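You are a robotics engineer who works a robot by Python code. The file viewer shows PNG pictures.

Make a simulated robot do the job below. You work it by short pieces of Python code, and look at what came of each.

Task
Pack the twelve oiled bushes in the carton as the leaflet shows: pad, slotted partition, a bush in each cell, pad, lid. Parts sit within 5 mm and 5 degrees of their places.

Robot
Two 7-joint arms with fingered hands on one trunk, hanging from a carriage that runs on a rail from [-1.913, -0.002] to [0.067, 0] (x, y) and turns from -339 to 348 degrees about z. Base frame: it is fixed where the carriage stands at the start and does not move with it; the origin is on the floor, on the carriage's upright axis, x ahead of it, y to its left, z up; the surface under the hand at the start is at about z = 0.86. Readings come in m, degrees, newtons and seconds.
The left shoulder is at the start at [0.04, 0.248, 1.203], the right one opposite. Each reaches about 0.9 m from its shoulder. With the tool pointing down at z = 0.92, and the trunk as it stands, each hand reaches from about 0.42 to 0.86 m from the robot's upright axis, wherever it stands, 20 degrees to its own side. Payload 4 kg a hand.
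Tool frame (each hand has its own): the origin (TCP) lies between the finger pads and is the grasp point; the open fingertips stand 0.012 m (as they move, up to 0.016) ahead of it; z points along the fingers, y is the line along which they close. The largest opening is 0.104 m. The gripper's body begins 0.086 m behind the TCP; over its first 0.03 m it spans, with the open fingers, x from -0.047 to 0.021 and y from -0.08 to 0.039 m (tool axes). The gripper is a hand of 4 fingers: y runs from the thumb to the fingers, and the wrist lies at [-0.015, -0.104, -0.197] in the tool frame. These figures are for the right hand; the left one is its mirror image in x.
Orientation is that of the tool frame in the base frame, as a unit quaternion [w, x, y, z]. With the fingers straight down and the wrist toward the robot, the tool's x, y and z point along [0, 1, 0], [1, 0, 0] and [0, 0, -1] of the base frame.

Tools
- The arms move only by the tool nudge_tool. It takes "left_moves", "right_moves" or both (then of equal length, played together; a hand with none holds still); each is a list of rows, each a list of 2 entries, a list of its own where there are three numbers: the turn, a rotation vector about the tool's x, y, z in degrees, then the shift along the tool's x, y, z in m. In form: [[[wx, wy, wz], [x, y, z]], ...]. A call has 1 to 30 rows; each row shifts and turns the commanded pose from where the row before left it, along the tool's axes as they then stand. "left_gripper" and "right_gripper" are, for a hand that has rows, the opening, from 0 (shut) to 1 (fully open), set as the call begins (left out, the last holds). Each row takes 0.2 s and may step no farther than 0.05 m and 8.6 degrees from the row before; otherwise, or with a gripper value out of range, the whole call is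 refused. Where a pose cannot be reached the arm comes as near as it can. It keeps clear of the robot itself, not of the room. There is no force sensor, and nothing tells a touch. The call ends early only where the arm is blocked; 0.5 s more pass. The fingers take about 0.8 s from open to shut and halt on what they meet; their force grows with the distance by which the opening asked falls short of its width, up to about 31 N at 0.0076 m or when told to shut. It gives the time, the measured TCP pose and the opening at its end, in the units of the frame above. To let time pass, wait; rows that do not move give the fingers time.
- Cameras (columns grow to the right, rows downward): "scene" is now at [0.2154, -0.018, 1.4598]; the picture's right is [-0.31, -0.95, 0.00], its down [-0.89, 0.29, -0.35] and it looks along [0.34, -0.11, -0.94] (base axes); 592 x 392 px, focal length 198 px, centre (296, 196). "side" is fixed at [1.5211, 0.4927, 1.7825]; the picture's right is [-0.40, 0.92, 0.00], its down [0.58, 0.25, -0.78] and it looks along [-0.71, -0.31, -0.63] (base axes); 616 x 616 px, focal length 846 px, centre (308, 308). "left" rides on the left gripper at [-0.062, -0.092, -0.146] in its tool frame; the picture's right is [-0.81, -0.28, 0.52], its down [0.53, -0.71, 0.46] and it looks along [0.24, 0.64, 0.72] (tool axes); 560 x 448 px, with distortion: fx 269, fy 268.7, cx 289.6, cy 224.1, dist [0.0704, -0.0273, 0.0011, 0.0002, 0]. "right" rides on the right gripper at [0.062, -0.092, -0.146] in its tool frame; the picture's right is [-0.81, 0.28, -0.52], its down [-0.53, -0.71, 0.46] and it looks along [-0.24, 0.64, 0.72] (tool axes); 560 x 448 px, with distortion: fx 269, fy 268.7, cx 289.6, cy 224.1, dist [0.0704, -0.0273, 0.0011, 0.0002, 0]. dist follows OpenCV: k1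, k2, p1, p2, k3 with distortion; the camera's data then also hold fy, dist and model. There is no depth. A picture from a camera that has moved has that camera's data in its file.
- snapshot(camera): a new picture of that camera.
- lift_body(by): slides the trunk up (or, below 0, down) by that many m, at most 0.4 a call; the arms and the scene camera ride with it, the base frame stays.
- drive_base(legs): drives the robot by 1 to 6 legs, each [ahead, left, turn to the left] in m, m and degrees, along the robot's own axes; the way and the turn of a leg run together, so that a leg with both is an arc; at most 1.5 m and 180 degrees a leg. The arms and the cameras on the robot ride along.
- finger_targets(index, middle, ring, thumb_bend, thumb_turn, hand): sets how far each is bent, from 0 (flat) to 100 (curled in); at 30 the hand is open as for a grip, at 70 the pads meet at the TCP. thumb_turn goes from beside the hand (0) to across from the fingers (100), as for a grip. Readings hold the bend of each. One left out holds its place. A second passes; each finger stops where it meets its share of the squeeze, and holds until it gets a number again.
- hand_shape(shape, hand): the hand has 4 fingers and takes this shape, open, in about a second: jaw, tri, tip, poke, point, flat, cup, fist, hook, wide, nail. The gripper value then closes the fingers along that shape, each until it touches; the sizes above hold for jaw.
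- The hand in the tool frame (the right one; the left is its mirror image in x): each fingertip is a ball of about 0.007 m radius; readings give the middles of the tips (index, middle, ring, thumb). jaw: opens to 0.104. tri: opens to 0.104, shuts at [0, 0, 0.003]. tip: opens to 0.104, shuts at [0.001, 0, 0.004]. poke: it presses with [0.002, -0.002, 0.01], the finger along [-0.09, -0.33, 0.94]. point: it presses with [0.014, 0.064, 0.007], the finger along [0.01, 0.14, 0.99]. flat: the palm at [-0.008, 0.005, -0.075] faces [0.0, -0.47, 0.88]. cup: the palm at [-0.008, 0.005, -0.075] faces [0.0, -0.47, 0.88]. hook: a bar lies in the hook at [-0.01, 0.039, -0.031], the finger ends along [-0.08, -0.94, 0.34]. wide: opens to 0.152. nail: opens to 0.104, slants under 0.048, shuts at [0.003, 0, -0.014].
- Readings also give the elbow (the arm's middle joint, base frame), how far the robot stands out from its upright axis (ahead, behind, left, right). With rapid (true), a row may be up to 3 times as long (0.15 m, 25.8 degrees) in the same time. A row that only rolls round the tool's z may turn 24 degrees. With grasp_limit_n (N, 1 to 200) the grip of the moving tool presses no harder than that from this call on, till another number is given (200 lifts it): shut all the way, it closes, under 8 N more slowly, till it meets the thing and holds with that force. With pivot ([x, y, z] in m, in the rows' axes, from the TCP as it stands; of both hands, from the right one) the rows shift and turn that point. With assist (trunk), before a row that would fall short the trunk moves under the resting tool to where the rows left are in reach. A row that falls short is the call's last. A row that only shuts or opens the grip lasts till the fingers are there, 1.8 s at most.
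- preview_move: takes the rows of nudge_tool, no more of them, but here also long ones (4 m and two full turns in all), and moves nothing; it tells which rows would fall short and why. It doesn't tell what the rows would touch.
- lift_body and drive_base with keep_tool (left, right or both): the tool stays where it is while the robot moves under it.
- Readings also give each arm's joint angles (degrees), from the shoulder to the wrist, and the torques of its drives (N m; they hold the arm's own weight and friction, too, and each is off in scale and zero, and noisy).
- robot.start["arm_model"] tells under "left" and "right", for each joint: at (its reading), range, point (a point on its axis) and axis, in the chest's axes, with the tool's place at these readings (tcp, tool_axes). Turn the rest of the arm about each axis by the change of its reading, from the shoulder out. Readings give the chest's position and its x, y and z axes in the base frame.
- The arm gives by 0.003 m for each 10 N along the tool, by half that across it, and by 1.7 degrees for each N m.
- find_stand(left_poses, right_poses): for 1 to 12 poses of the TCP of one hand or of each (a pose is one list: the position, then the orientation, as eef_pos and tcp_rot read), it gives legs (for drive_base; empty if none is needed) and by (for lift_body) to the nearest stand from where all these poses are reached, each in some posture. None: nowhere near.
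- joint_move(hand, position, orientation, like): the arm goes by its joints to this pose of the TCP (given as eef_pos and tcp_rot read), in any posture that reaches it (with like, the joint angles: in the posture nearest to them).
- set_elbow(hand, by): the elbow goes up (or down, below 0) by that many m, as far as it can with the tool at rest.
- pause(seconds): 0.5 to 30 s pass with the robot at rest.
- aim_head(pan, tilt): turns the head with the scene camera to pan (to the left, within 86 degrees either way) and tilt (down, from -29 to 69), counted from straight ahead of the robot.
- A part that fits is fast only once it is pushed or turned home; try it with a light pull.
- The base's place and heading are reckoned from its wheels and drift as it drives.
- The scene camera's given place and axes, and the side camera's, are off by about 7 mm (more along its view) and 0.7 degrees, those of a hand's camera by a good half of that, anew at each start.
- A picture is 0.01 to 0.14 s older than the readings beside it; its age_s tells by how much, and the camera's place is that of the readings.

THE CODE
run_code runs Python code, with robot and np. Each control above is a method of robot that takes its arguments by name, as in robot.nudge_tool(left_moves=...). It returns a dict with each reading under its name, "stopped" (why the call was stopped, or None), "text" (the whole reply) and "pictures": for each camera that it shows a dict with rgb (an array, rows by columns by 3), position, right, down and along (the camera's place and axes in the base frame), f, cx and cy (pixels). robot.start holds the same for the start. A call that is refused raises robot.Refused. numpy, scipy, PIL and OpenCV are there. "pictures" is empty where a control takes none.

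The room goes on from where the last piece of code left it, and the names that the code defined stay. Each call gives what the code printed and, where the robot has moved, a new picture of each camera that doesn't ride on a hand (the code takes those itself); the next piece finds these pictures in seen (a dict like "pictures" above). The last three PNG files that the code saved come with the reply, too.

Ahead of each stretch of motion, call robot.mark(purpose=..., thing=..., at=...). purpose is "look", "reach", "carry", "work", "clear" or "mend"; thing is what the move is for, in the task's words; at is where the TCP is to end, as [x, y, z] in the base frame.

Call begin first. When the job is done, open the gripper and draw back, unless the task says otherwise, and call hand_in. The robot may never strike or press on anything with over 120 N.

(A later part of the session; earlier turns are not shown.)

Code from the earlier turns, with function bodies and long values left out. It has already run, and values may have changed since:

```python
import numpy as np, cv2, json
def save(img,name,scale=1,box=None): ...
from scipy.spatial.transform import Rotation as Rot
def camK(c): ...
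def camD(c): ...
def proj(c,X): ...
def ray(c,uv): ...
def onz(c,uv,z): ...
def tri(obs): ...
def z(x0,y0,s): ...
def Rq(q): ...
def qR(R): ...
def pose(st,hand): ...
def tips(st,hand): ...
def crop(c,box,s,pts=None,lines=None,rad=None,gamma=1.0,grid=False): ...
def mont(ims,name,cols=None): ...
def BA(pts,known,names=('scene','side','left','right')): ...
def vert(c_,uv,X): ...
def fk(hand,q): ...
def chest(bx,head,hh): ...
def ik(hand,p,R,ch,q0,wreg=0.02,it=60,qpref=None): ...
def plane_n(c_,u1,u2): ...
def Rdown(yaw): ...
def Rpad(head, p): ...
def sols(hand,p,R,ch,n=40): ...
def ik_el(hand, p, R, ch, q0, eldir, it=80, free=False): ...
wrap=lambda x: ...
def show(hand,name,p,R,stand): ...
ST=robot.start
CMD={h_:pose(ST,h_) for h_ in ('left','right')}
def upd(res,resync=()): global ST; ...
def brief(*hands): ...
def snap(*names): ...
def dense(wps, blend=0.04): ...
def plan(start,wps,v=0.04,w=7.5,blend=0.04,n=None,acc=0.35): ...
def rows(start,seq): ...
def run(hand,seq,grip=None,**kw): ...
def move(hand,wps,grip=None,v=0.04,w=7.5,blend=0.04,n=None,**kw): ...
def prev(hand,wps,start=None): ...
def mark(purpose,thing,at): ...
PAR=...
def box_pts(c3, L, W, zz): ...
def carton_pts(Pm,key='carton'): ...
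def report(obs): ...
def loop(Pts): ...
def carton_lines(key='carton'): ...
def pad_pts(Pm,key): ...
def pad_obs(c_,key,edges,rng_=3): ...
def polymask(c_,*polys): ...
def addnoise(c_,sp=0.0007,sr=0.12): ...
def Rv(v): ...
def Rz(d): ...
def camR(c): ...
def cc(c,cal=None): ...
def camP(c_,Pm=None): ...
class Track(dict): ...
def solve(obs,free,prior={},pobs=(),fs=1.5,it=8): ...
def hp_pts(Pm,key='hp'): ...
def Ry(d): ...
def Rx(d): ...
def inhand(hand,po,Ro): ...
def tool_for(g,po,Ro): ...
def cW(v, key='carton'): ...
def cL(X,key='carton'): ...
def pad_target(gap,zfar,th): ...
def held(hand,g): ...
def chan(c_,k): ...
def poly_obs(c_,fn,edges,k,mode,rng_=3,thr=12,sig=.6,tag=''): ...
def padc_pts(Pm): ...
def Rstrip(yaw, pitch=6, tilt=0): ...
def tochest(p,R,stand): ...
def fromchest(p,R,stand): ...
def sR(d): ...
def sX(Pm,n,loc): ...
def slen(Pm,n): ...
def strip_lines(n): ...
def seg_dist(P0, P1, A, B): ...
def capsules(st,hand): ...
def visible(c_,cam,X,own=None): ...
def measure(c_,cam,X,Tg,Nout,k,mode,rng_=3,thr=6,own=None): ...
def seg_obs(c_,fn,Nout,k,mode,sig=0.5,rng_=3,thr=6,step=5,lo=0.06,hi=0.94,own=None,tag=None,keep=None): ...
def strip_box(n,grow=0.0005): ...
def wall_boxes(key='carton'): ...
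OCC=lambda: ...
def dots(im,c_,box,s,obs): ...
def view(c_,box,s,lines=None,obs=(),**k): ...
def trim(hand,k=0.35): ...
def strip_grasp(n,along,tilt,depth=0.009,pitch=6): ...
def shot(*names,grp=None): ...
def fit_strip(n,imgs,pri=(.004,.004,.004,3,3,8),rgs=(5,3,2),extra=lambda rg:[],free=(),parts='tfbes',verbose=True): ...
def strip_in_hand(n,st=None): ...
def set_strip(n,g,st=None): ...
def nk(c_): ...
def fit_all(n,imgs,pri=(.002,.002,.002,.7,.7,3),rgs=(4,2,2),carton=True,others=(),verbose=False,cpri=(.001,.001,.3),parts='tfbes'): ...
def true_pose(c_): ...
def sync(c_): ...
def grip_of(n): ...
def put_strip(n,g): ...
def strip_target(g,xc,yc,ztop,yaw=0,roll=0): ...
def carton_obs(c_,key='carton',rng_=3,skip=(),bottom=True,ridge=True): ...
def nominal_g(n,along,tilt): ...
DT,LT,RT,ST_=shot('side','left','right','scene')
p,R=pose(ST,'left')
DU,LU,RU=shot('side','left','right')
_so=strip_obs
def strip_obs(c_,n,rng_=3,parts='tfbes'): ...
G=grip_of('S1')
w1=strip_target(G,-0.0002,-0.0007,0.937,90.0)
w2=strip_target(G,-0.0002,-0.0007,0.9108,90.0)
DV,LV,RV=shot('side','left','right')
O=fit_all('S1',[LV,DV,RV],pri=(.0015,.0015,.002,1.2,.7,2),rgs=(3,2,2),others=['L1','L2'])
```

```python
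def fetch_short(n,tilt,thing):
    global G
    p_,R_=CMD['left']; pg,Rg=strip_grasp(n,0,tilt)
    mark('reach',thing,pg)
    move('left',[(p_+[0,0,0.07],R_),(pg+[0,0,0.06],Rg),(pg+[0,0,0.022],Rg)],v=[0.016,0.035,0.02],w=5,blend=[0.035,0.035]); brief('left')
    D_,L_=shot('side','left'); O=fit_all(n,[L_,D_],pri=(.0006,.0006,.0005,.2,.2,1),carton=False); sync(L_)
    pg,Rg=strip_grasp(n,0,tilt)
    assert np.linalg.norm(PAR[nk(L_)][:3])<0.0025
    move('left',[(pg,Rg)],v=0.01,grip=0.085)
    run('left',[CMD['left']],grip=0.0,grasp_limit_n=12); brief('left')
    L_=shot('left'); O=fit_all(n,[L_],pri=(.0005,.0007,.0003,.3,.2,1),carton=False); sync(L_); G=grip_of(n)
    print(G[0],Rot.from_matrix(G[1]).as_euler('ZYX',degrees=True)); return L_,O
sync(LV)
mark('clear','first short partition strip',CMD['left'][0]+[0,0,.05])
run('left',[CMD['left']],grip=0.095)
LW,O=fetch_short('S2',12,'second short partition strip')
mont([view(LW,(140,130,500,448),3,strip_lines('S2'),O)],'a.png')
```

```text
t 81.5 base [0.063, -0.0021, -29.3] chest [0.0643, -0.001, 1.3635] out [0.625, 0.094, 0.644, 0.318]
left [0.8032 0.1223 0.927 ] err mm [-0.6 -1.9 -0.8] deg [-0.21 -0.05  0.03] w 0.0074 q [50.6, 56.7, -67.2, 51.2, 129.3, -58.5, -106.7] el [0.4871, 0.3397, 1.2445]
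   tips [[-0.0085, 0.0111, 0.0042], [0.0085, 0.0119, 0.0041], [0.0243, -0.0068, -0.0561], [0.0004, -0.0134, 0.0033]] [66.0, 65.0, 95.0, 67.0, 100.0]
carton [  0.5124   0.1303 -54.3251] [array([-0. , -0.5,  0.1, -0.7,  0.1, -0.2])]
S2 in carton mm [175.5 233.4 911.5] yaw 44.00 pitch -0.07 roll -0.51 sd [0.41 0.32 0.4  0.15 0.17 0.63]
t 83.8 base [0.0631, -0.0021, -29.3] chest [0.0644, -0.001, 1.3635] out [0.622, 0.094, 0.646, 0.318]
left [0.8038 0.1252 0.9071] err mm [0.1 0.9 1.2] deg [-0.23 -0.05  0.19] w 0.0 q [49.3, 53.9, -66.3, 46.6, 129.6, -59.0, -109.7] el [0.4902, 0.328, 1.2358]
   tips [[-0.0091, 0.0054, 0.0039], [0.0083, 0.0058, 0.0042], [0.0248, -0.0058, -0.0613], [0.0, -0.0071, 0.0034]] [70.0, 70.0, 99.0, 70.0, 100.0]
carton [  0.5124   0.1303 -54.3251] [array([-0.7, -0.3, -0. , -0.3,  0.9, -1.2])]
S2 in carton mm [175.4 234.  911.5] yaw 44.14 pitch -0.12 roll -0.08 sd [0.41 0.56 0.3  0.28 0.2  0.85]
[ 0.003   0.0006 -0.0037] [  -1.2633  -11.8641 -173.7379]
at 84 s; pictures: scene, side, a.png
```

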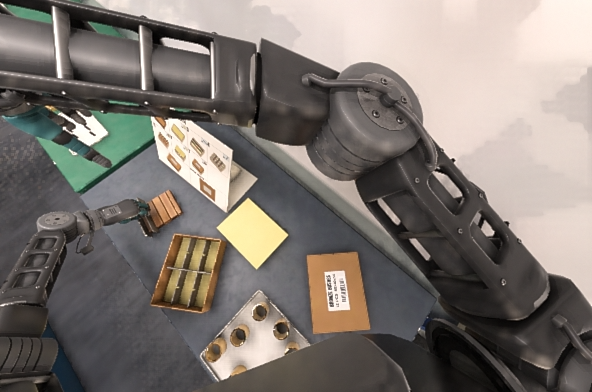

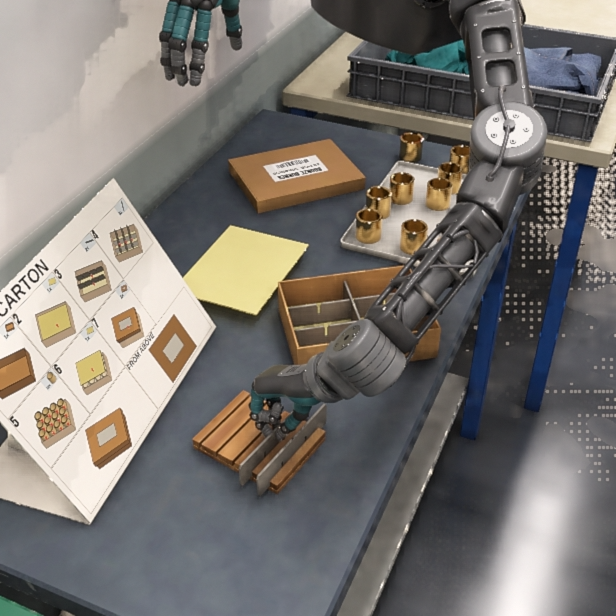

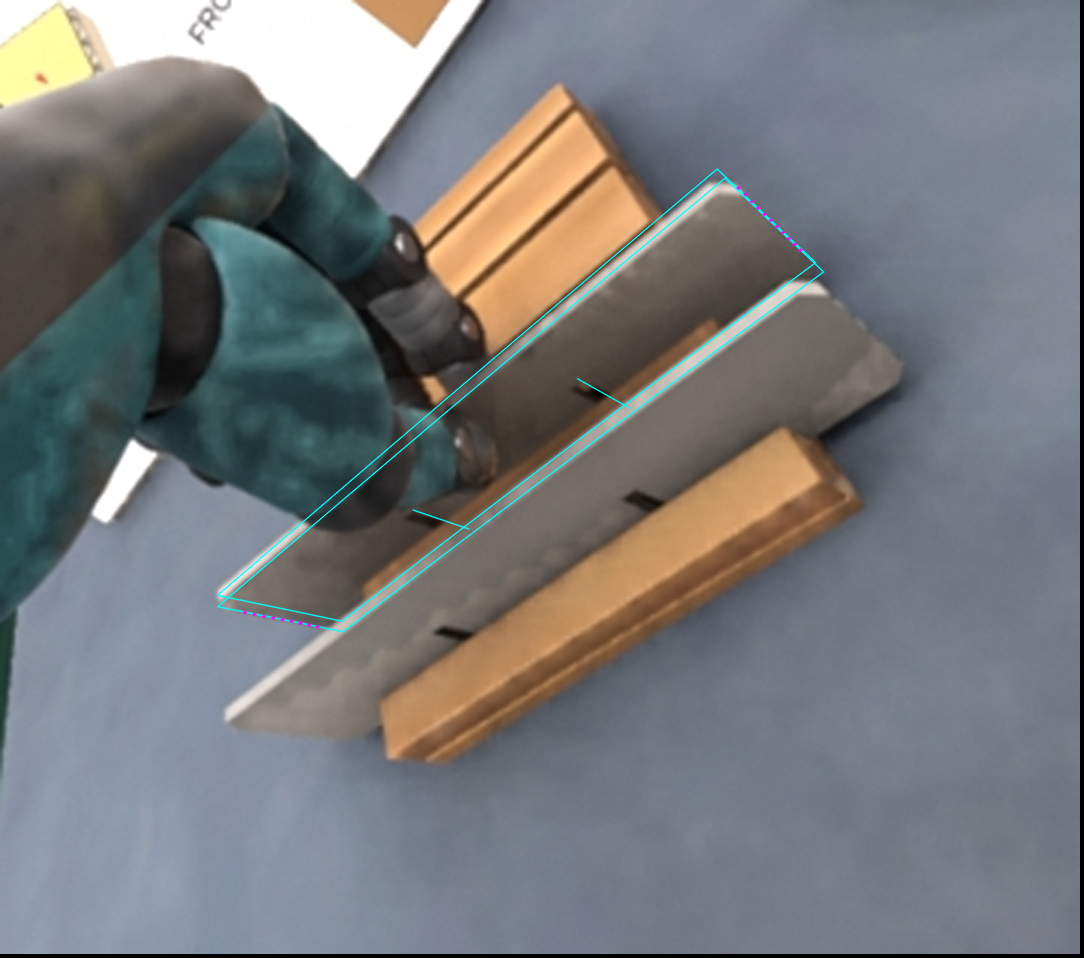

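```python
cam=camP(LW); X=sX(PAR,'S2',[[x,0,0] for x in np.linspace(-.07,.07,8)])
print(visible(LW,cam,X,'S2'),[ (o_['tag'],len(o_['uv'])) for o_ in _so(LW,'S2',4)])
print([(b_[0],np.round(b_[2],3)) for b_ in OCC()])
t=PAR['sdim'][3]; print(np.linalg.norm(np.diff(proj(cam,sX(PAR,'S2',[[0,-t/2,0],[0,t/2,0]])),axis=0)),PAR['sdim'],cL(PAR['sS2'][:3]))
for hd_ in ('right',):
    for A,B,r_ in capsules(LW['st'],hd_): print(np.round(seg_dist(X,cam['position'],A,B).min(),3),r_)
```

```text
[ True  True  True  True  True  True  True  True] [('S2 topnear', 11), ('S2 topfar', 10), ('S2 end-1', 11), ('S2 end1', 9)]
[('L1', array([0.535, 0.147, 0.889])), ('L2', array([0.488, 0.113, 0.89 ])), ('S1', array([0.512, 0.13 , 0.889])), ('S2', array([0.805, 0.124, 0.89 ])), ('S3', array([0.809, 0.153, 0.89 ])), ('w0', array([0.582, 0.18 , 0.893])), ('w1', array([0.446, 0.223, 0.893])), ('w2', array([0.443, 0.08 , 0.893])), ('w3', array([0.579, 0.038, 0.893])), ('rack', array([0.798, 0.094, 0.871]))]
3.6951023946249575 [0.2219 0.165  0.0422 0.0031 0.057 ] [0.1754 0.234  0.9115]
0.808 0.075
0.636 0.06
0.574 0.05
0.508 0.04
0.556 0.028
0.459 0.013
0.451 0.012
0.429 0.012
0.464 0.012
0.44 0.012
0.477 0.012
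0.454 0.012
at 84 s; pictures: none, as the robot has not moved
```

```python
PAR[nk(LW)][:]=0; PAR['sS2']=np.array([0.8044,0.1236,0.9114,-10.28,0,0])
O=fit_all('S2',[LW],pri=(.001,.0015,.0007,1.2,.6,1.5),rgs=(5,4,2),carton=False,verbose=True); sync(LW); G=grip_of('S2')
print(G[0],Rot.from_matrix(G[1]).as_euler('ZYX',degrees=True))
def carry_short(n,xc,yc,thing):
    p_,R_=CMD['left']; hov=strip_target(G,xc,yc,0.974,90.0); fin=strip_target(G,xc,yc,0.9115,90.0)
    mark('carry',thing,fin[0])
    move('left',[(p_+[0,0,0.085],R_),(hov[0]+[0.015,0,0.016],hov[1]),hov],v=[0.016,0.03,0.015],w=5,blend=[0.028,0.02]); brief('left')
def look_short(n,others,pri=(.0015,.0015,.0012,1.5,1,2),rgs=(4,3,2)):
    D_,L_,R_=shot('side','left','right'); p,R=pose(ST,'left')
    PAR['s'+n]=np.r_[p+R@G[0],Rot.from_matrix(R@G[1]).as_euler('ZYX',degrees=True)]
    O=fit_all(n,[L_,D_,R_],pri=pri,rgs=rgs,others=others); report([o_ for o_ in O if o_['tag'][:2]==n])
    mont([view(L_,(170,130,500,448),4,strip_lines(n),O)],'a.png'); mont([view(D_,(270,230,450,380),6,strip_lines(n),O,gamma=.7)],'b.png')
    return L_,D_,R_
carry_short('S2',0.057,-0.0002,'second short partition strip')
LX,DX,RX=look_short('S2',['L1','L2','S1'])
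```

```text
le84 S2 topfar 5 med 0.02 mad 0.03
le84 S2 end-1 11 med -0.04 mad 0.07
le84 S2 end1 9 med 0.03 mad 0.05
carton [  0.5124   0.1303 -54.3251] [array([-0.3, -0.1, -0. , -0. ,  0.4, -0.4])]
S2 in carton mm [175.9 234.2 911.4] yaw 44.62 pitch -0.29 roll 0.05 sd [0.59 0.8  0.67 0.44 0.5  1.16]
[ 0.003   0.0012 -0.0036] [  -1.6845  -11.6634 -173.5449]
t 88.0 base [0.0631, -0.0021, -29.3] chest [0.063, -0.0007, 1.3644] out [0.592, 0.094, 0.642, 0.318]
left [0.5441 0.0843 0.969 ] err mm [ 0.9  1.  -0.7] deg [ 0.35 -0.01 -0.29] w 0.0 q [38.3, 89.2, -82.8, 135.5, 3.2, -37.1, 60.9] el [0.4009, 0.4669, 1.3385]
   tips [[-0.0091, 0.0054, 0.0039], [0.0083, 0.0058, 0.0042], [0.0243, -0.0032, -0.0659], [0.0, -0.0071, 0.0034]] [70.0, 70.0, 100.0, 70.0, 100.0]
carton [  0.5125   0.1305 -54.3073] [array([-0.1, -0.2,  1.3, -0.9, -1.5,  0. ])]
S2 in carton mm [ 56.    2.6 974.9] yaw 88.48 pitch -0.56 roll -0.48 sd [0.42 0.35 0.42 0.2  0.37 0.49]
L1 in carton mm [  0.4  27.9 910.5] yaw 0.50 pitch 0.02 roll 0.31 sd [0.45 0.4  0.38 0.26 0.14 0.42]
L2 in carton mm [  0.2 -29.5 911. ] yaw 0.41 pitch 0.02 roll 0.30 sd [0.4  0.41 0.35 0.17 0.14 0.33]
S1 in carton mm [  0.3  -0.4 910.4] yaw 89.74 pitch -0.03 roll -0.02 sd [1.64 1.18 0.43 0.16 0.15 0.33]
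le88 S2 topfar 12 med -0.03 mad 0.04
le88 S2 bot 18 med -0.04 mad 0.08
le88 S2 slot-0.5 4 med 0.09 mad 0.12
si88 S2 ridge 6 med -0.01 mad 0.06
ri88 S2 ridge 8 med 0.07 mad 0.04
at 88 s; pictures: scene, side, a.png, b.png
```

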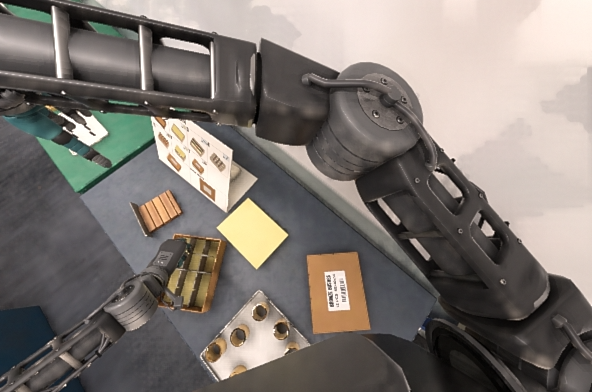

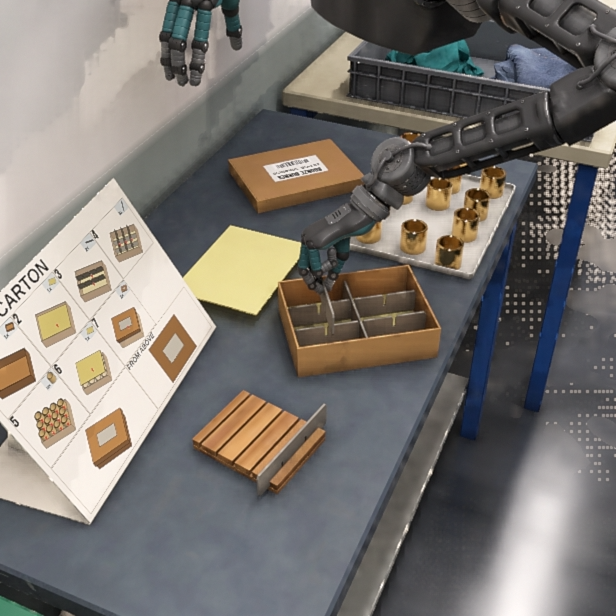

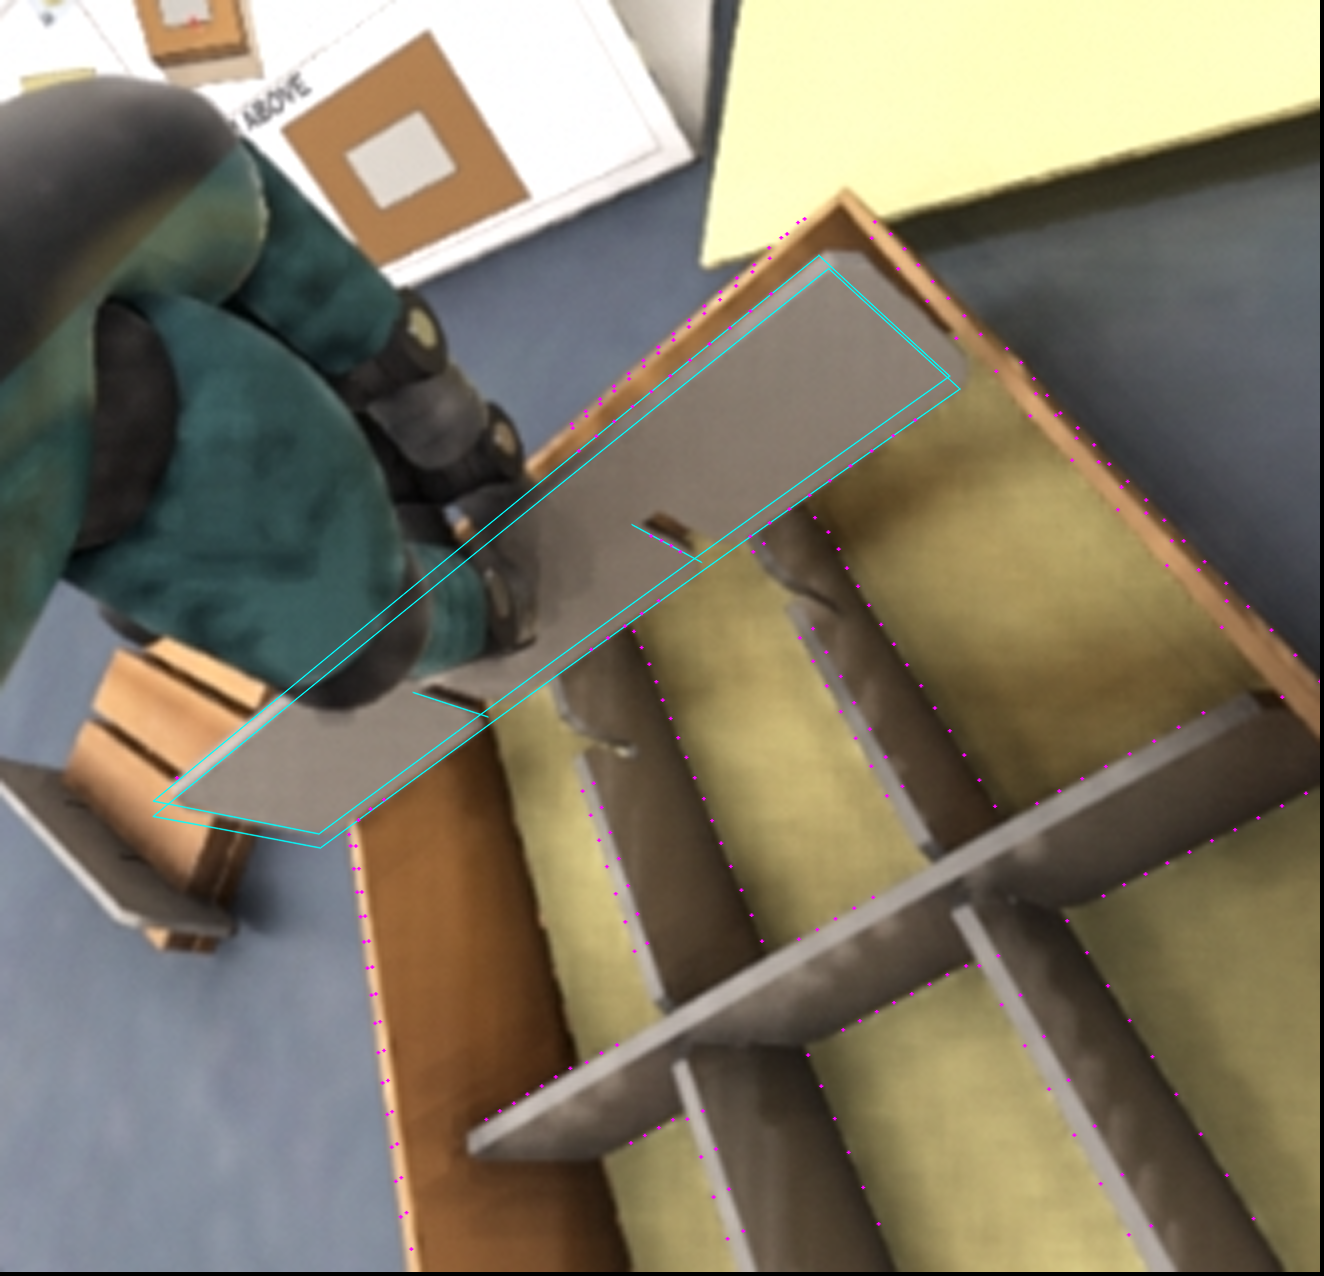

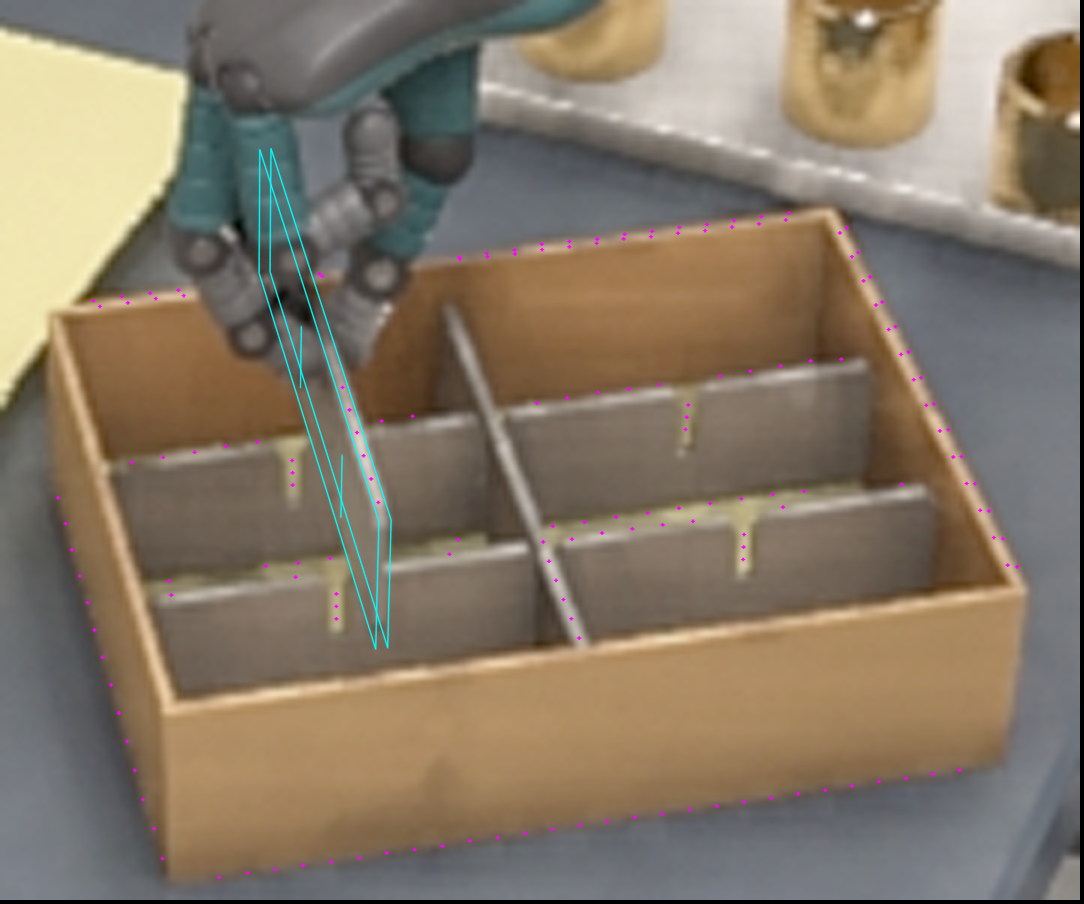

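```python
def strip_obs(c_,n,rng_=3,parts='tfbes'):
    out=_so(c_,n,rng_,parts if n[0]=='L' else parts.replace('s',''))
    if np.abs(cL(PAR['s'+n][:3])[:2]).max()<0.1: out=[o_ for o_ in out if 'topnear' not in o_['tag'] or n[0]=='L']
    return out
LX,DX,RX=look_short('S2',['L1','L2','S1'])
```

```text
carton [  0.5127   0.1306 -54.2872] [array([ 0.1, -0.1,  1.3, -0.9, -1.5,  0.2])]
S2 in carton mm [ 55.9  -1.5 974.8] yaw 88.47 pitch -0.47 roll -0.60 sd [0.32 0.32 0.44 0.18 0.37 0.46]
L1 in carton mm [  0.5  27.9 910.6] yaw 0.49 pitch 0.03 roll 0.27 sd [0.45 0.4  0.38 0.26 0.14 0.42]
L2 in carton mm [  0.3 -29.6 911.1] yaw 0.41 pitch 0.03 roll 0.32 sd [0.4  0.41 0.35 0.17 0.14 0.32]
S1 in carton mm [  0.4  -0.6 910.5] yaw 89.72 pitch -0.04 roll 0.02 sd [1.64 1.18 0.42 0.16 0.15 0.33]
le88 S2 topfar 12 med -0.05 mad 0.03
le88 S2 bot 19 med -0.03 mad 0.12
le88 S2 end-1 9 med 0.01 mad 0.08
le88 S2 end1 10 med -0.06 mad 0.05
si88 S2 ridge 6 med -0.00 mad 0.05
ri88 S2 ridge 8 med 0.04 mad 0.07
at 88 s; pictures: a.png, b.png
```

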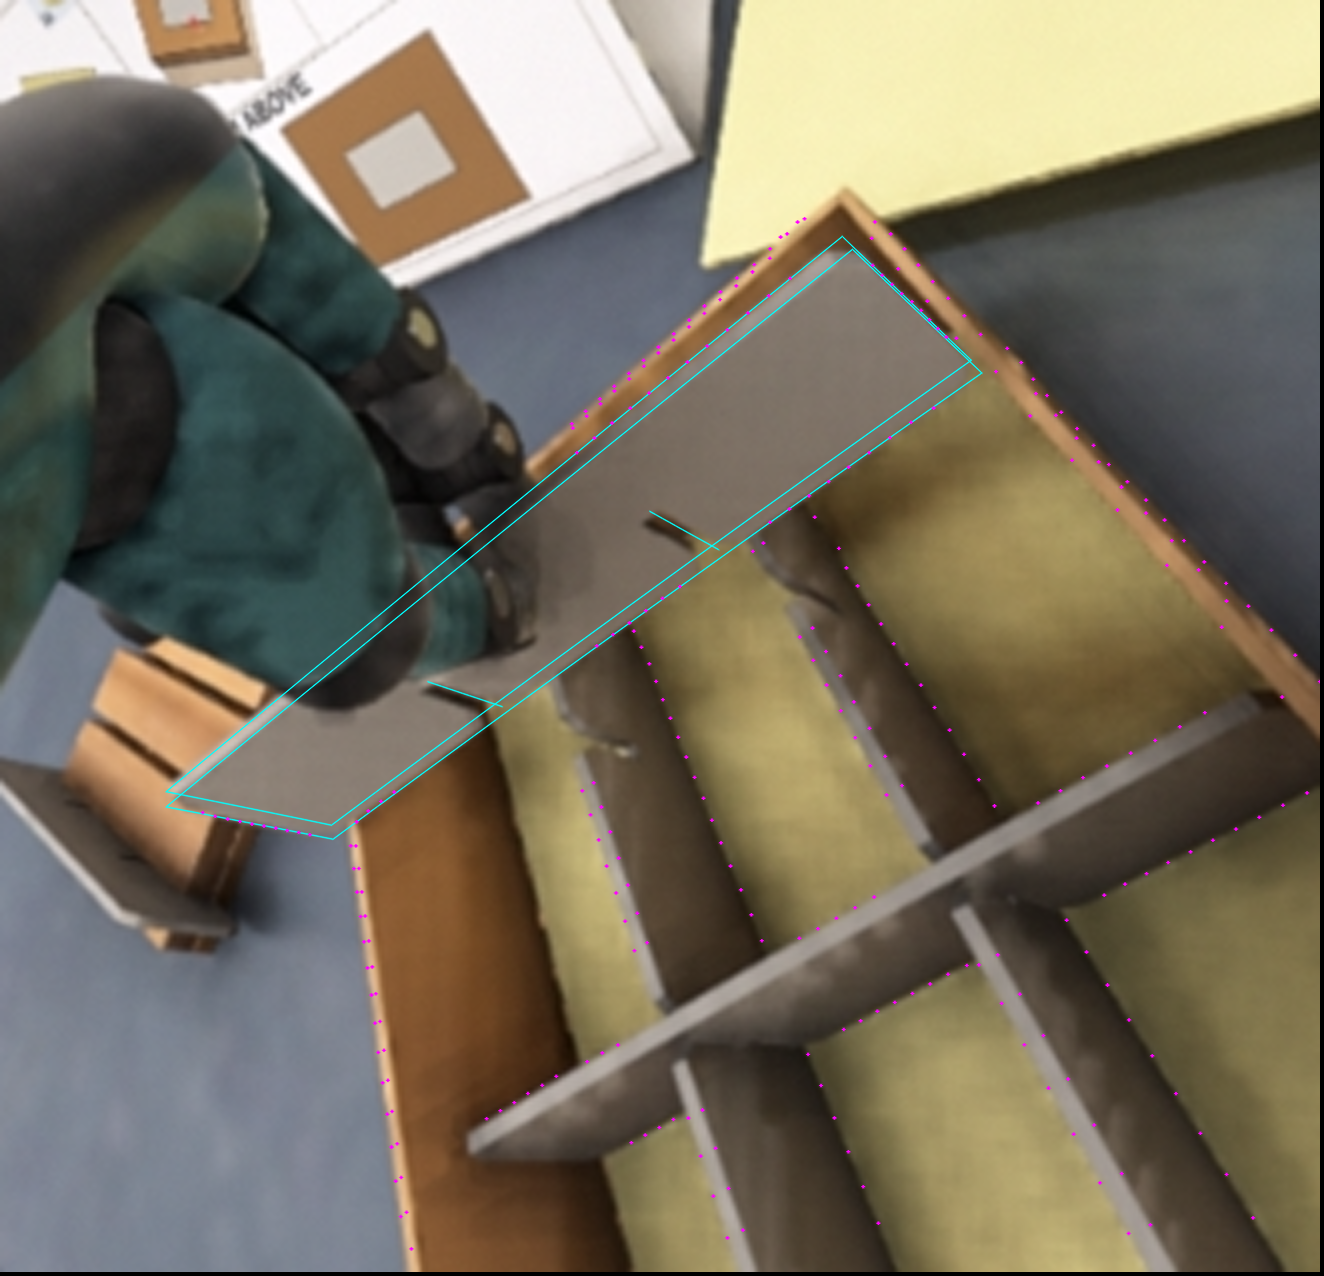

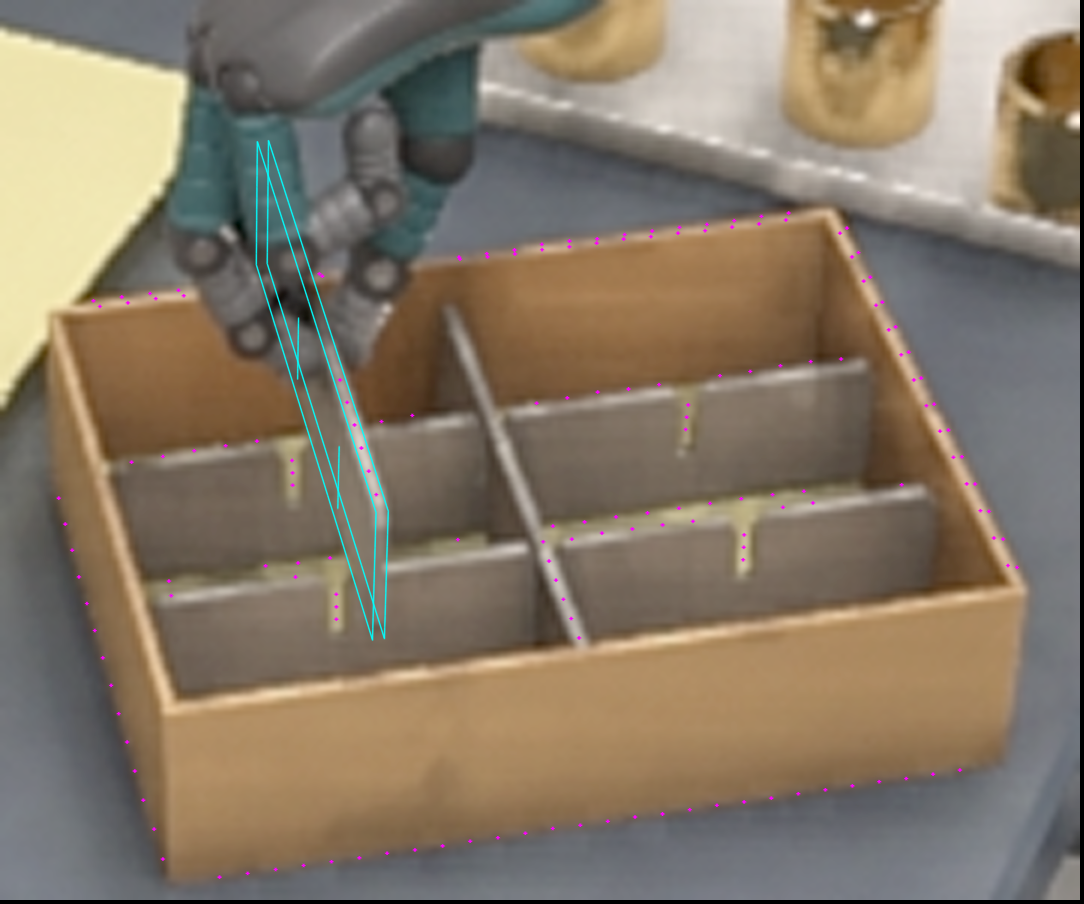

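```python
sync(LX); G=grip_of('S2')
w1=strip_target(G,0.0573,-0.0003,0.969,90.0); w2=strip_target(G,0.0573,-0.0003,0.941,90.0)
move('left',[w1,w2],v=[0.004,0.007],blend=0.002); brief('left')
LY,DY,RY=look_short('S2',['L1','L2','S1'],pri=(.0015,.0012,.0012,1,.6,1.5),rgs=(3,2,2))
```

```text
t 89.6 base [0.0631, -0.0021, -29.3] chest [0.0629, -0.0007, 1.3644] out [0.592, 0.094, 0.639, 0.318]
left [0.5461 0.0841 0.935 ] err mm [ 0.2  0.4 -1.7] deg [-0.03  0.06  0.27] w 0.0 q [35.8, 84.9, -83.8, 130.7, -1.7, -37.7, 65.2] el [0.4082, 0.4581, 1.3166]
   tips [[-0.0091, 0.0054, 0.0039], [0.0083, 0.0058, 0.0042], [0.0243, -0.0032, -0.0659], [0.0, -0.0071, 0.0034]] [70.0, 70.0, 100.0, 70.0, 100.0]
carton [  0.5128   0.1307 -54.2533] [array([-0.2, -0.2,  1.1, -0.3, -0.8, -0.3])]
S2 in carton mm [ 56.5  -0.2 940.3] yaw 90.01 pitch 0.01 roll 0.17 sd [1.13 0.82 0.44 0.19 0.36 0.48]
L1 in carton mm [  0.4  27.9 910.6] yaw 0.60 pitch 0.02 roll 0.35 sd [0.55 0.55 0.37 0.29 0.14 0.39]
L2 in carton mm [  0.7 -29.3 911.2] yaw 0.52 pitch 0.02 roll 0.13 sd [0.56 0.66 0.34 0.15 0.14 0.3 ]
S1 in carton mm [  0.3  -0.7 910.5] yaw 89.66 pitch -0.04 roll -0.08 sd [1.64 1.17 0.42 0.15 0.15 0.32]
le90 S2 topfar 10 med -0.07 mad 0.09
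le90 S2 bot 18 med -0.04 mad 0.07
si90 S2 ridge 6 med 0.01 mad 0.03
ri90 S2 ridge 8 med 0.03 mad 0.03
at 90 s; pictures: scene, side, a.png, b.png
```

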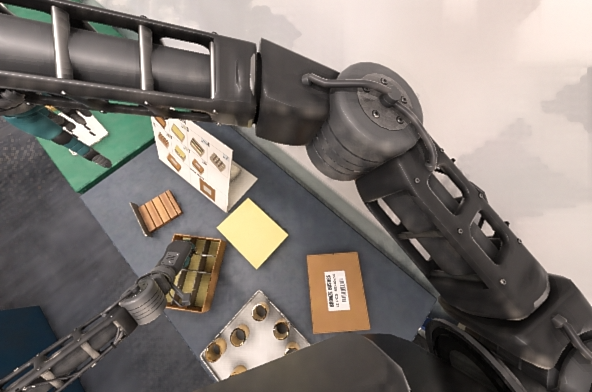

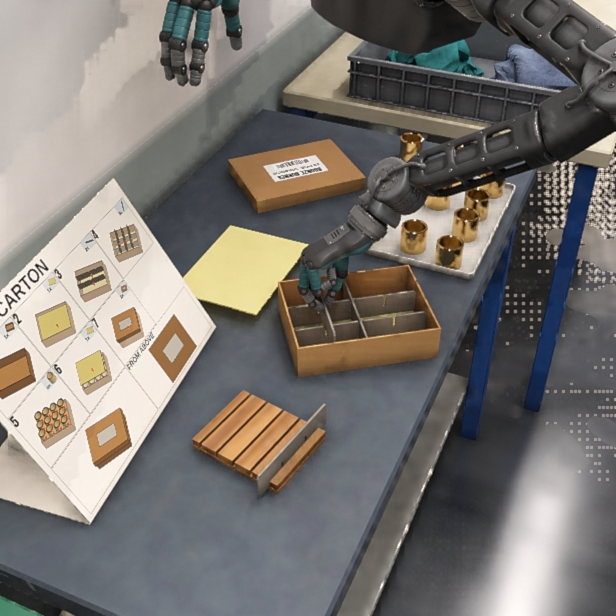

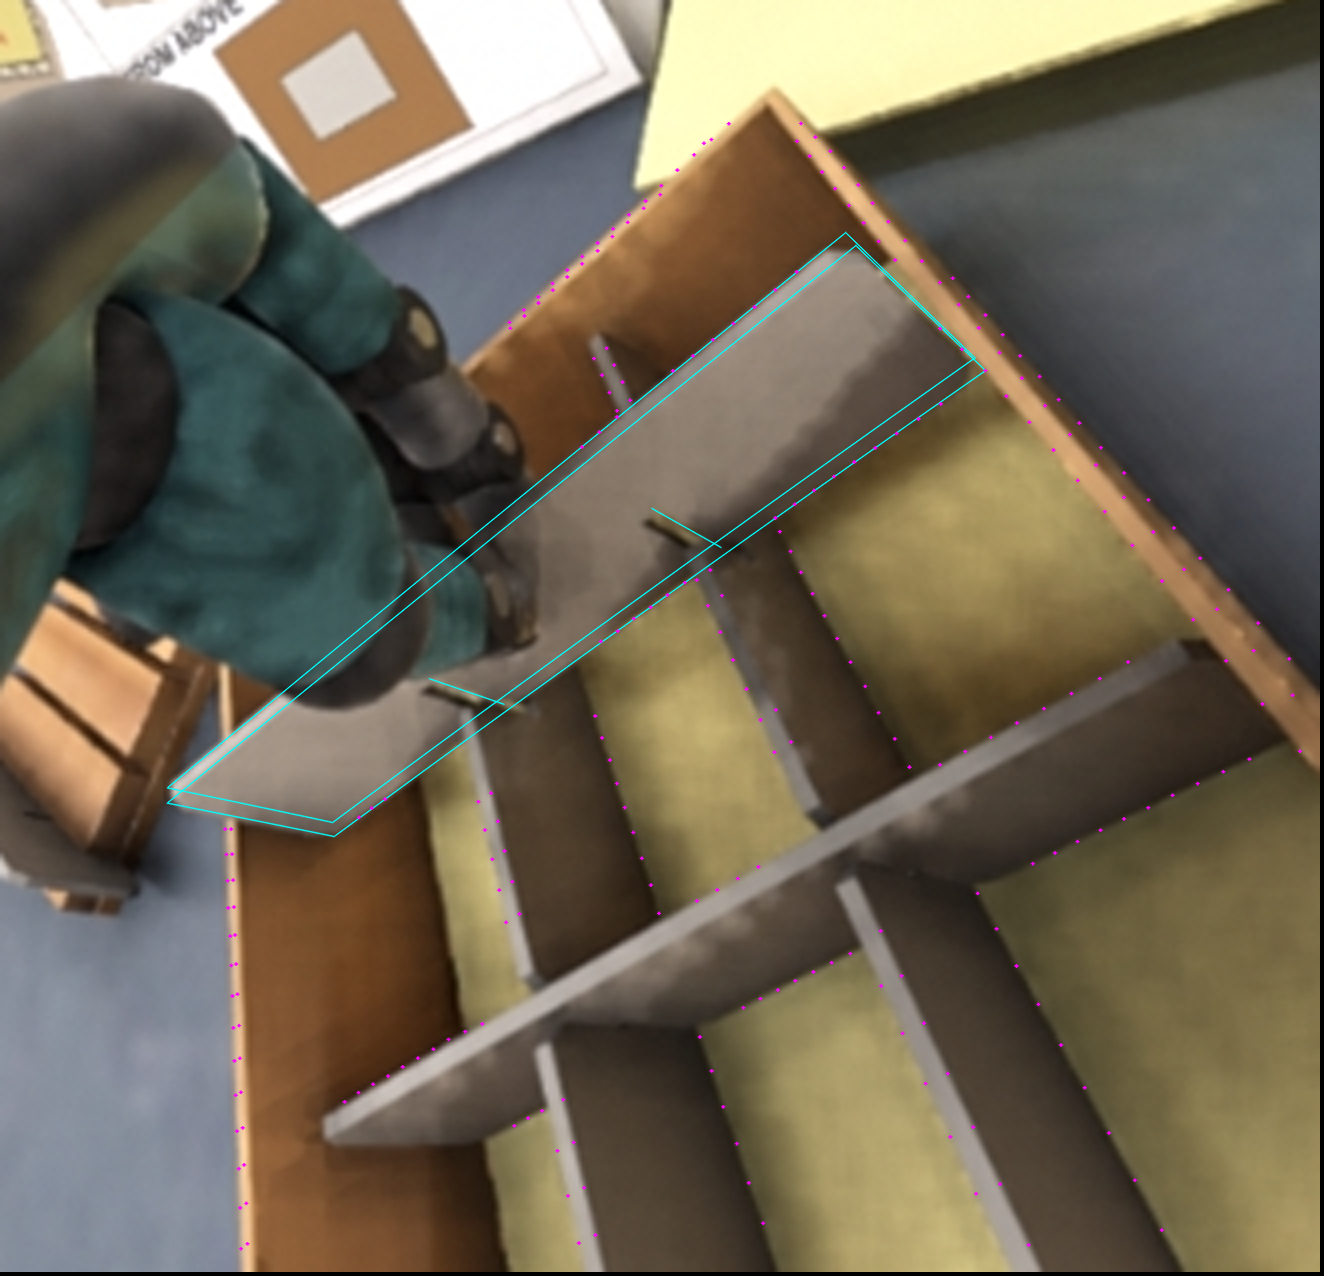

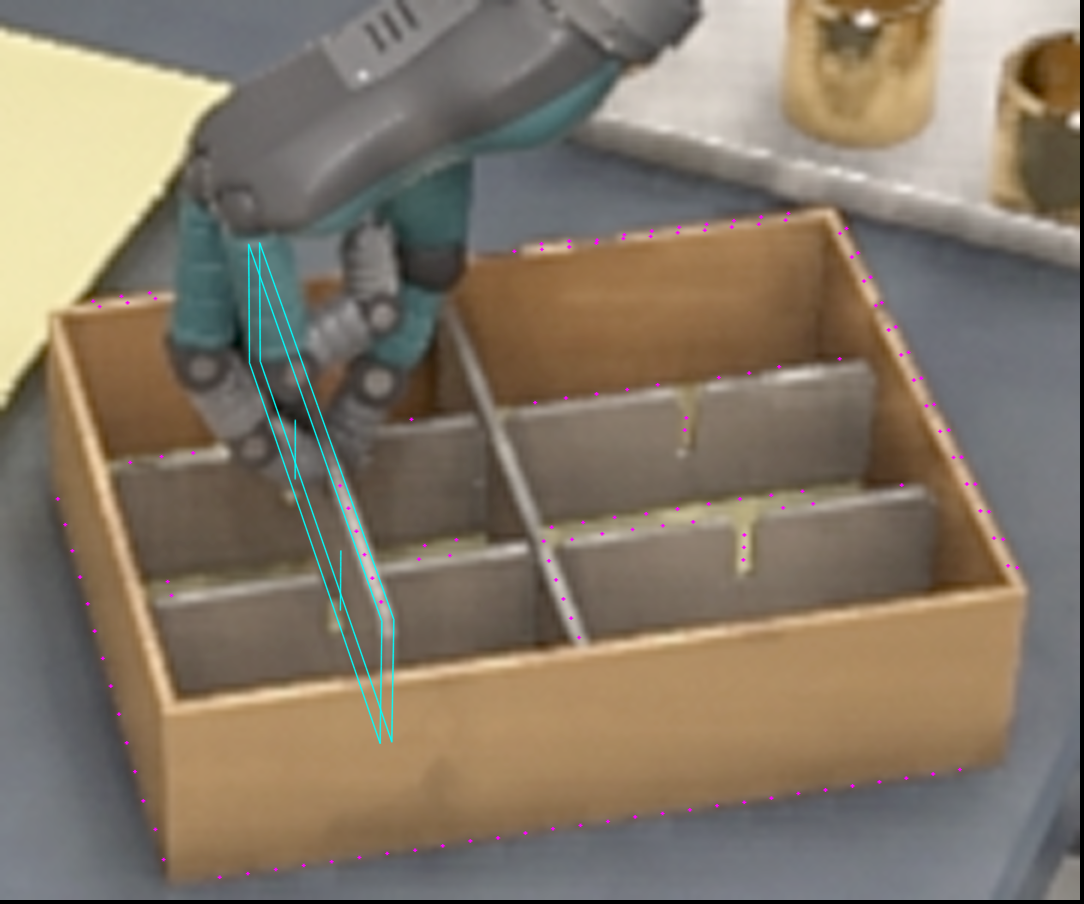

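```python
sync(LY); G=grip_of('S2')
w1=strip_target(G,0.0571,-0.0003,0.936,90.0); w2=strip_target(G,0.0571,-0.0003,0.9105,90.0)
move('left',[w1,w2],v=[0.005,0.006],blend=0.002); brief('left')
LZ,DZ,RZ=look_short('S2',['L1','L2','S1'],pri=(.0015,.0012,.002,1,.6,1.5),rgs=(3,2,2))
```

```text
t 91.3 base [0.063, -0.0021, -29.3] chest [0.0629, -0.0007, 1.3644] out [0.592, 0.094, 0.635, 0.318]
left [0.5457 0.0841 0.9038] err mm [-0.4  0.8 -2.6] deg [0.11 0.17 0.  ] w 0.0 q [33.3, 81.3, -84.4, 126.3, -6.9, -37.0, 68.6] el [0.4129, 0.4512, 1.2995]
   tips [[-0.0091, 0.0054, 0.0039], [0.0083, 0.0058, 0.0042], [0.0243, -0.0032, -0.0659], [0.0, -0.0071, 0.0034]] [70.0, 70.0, 100.0, 70.0, 100.0]
carton [  0.5123   0.1303 -54.3099] [array([ 1.1,  0.5,  0.3,  0.1, -1.4,  0.9])]
S2 in carton mm [ 57.3   0.8 910. ] yaw 90.01 pitch 0.14 roll 0.00 sd [1.13 0.82 0.6  0.22 0.45 0.45]
L1 in carton mm [  0.4  28.1 910.3] yaw 0.70 pitch 0.01 roll 0.43 sd [0.57 0.56 0.36 0.33 0.15 0.37]
L2 in carton mm [  0.8 -27.5 911.6] yaw -0.47 pitch 0.12 roll -1.66 sd [1.19 1.64 0.35 0.16 0.14 0.36]
S1 in carton mm [  0.2  -0.1 910.5] yaw 89.68 pitch -0.05 roll -0.09 sd [1.64 1.17 0.41 0.16 0.15 0.33]
le91 S2 topfar 7 med -0.06 mad 0.05
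le91 S2 bot 10 med 0.01 mad 0.08
si91 S2 ridge 6 med -0.04 mad 0.03
ri91 S2 ridge 8 med -0.00 mad 0.02
at 91 s; pictures: scene, side, a.png, b.png
```

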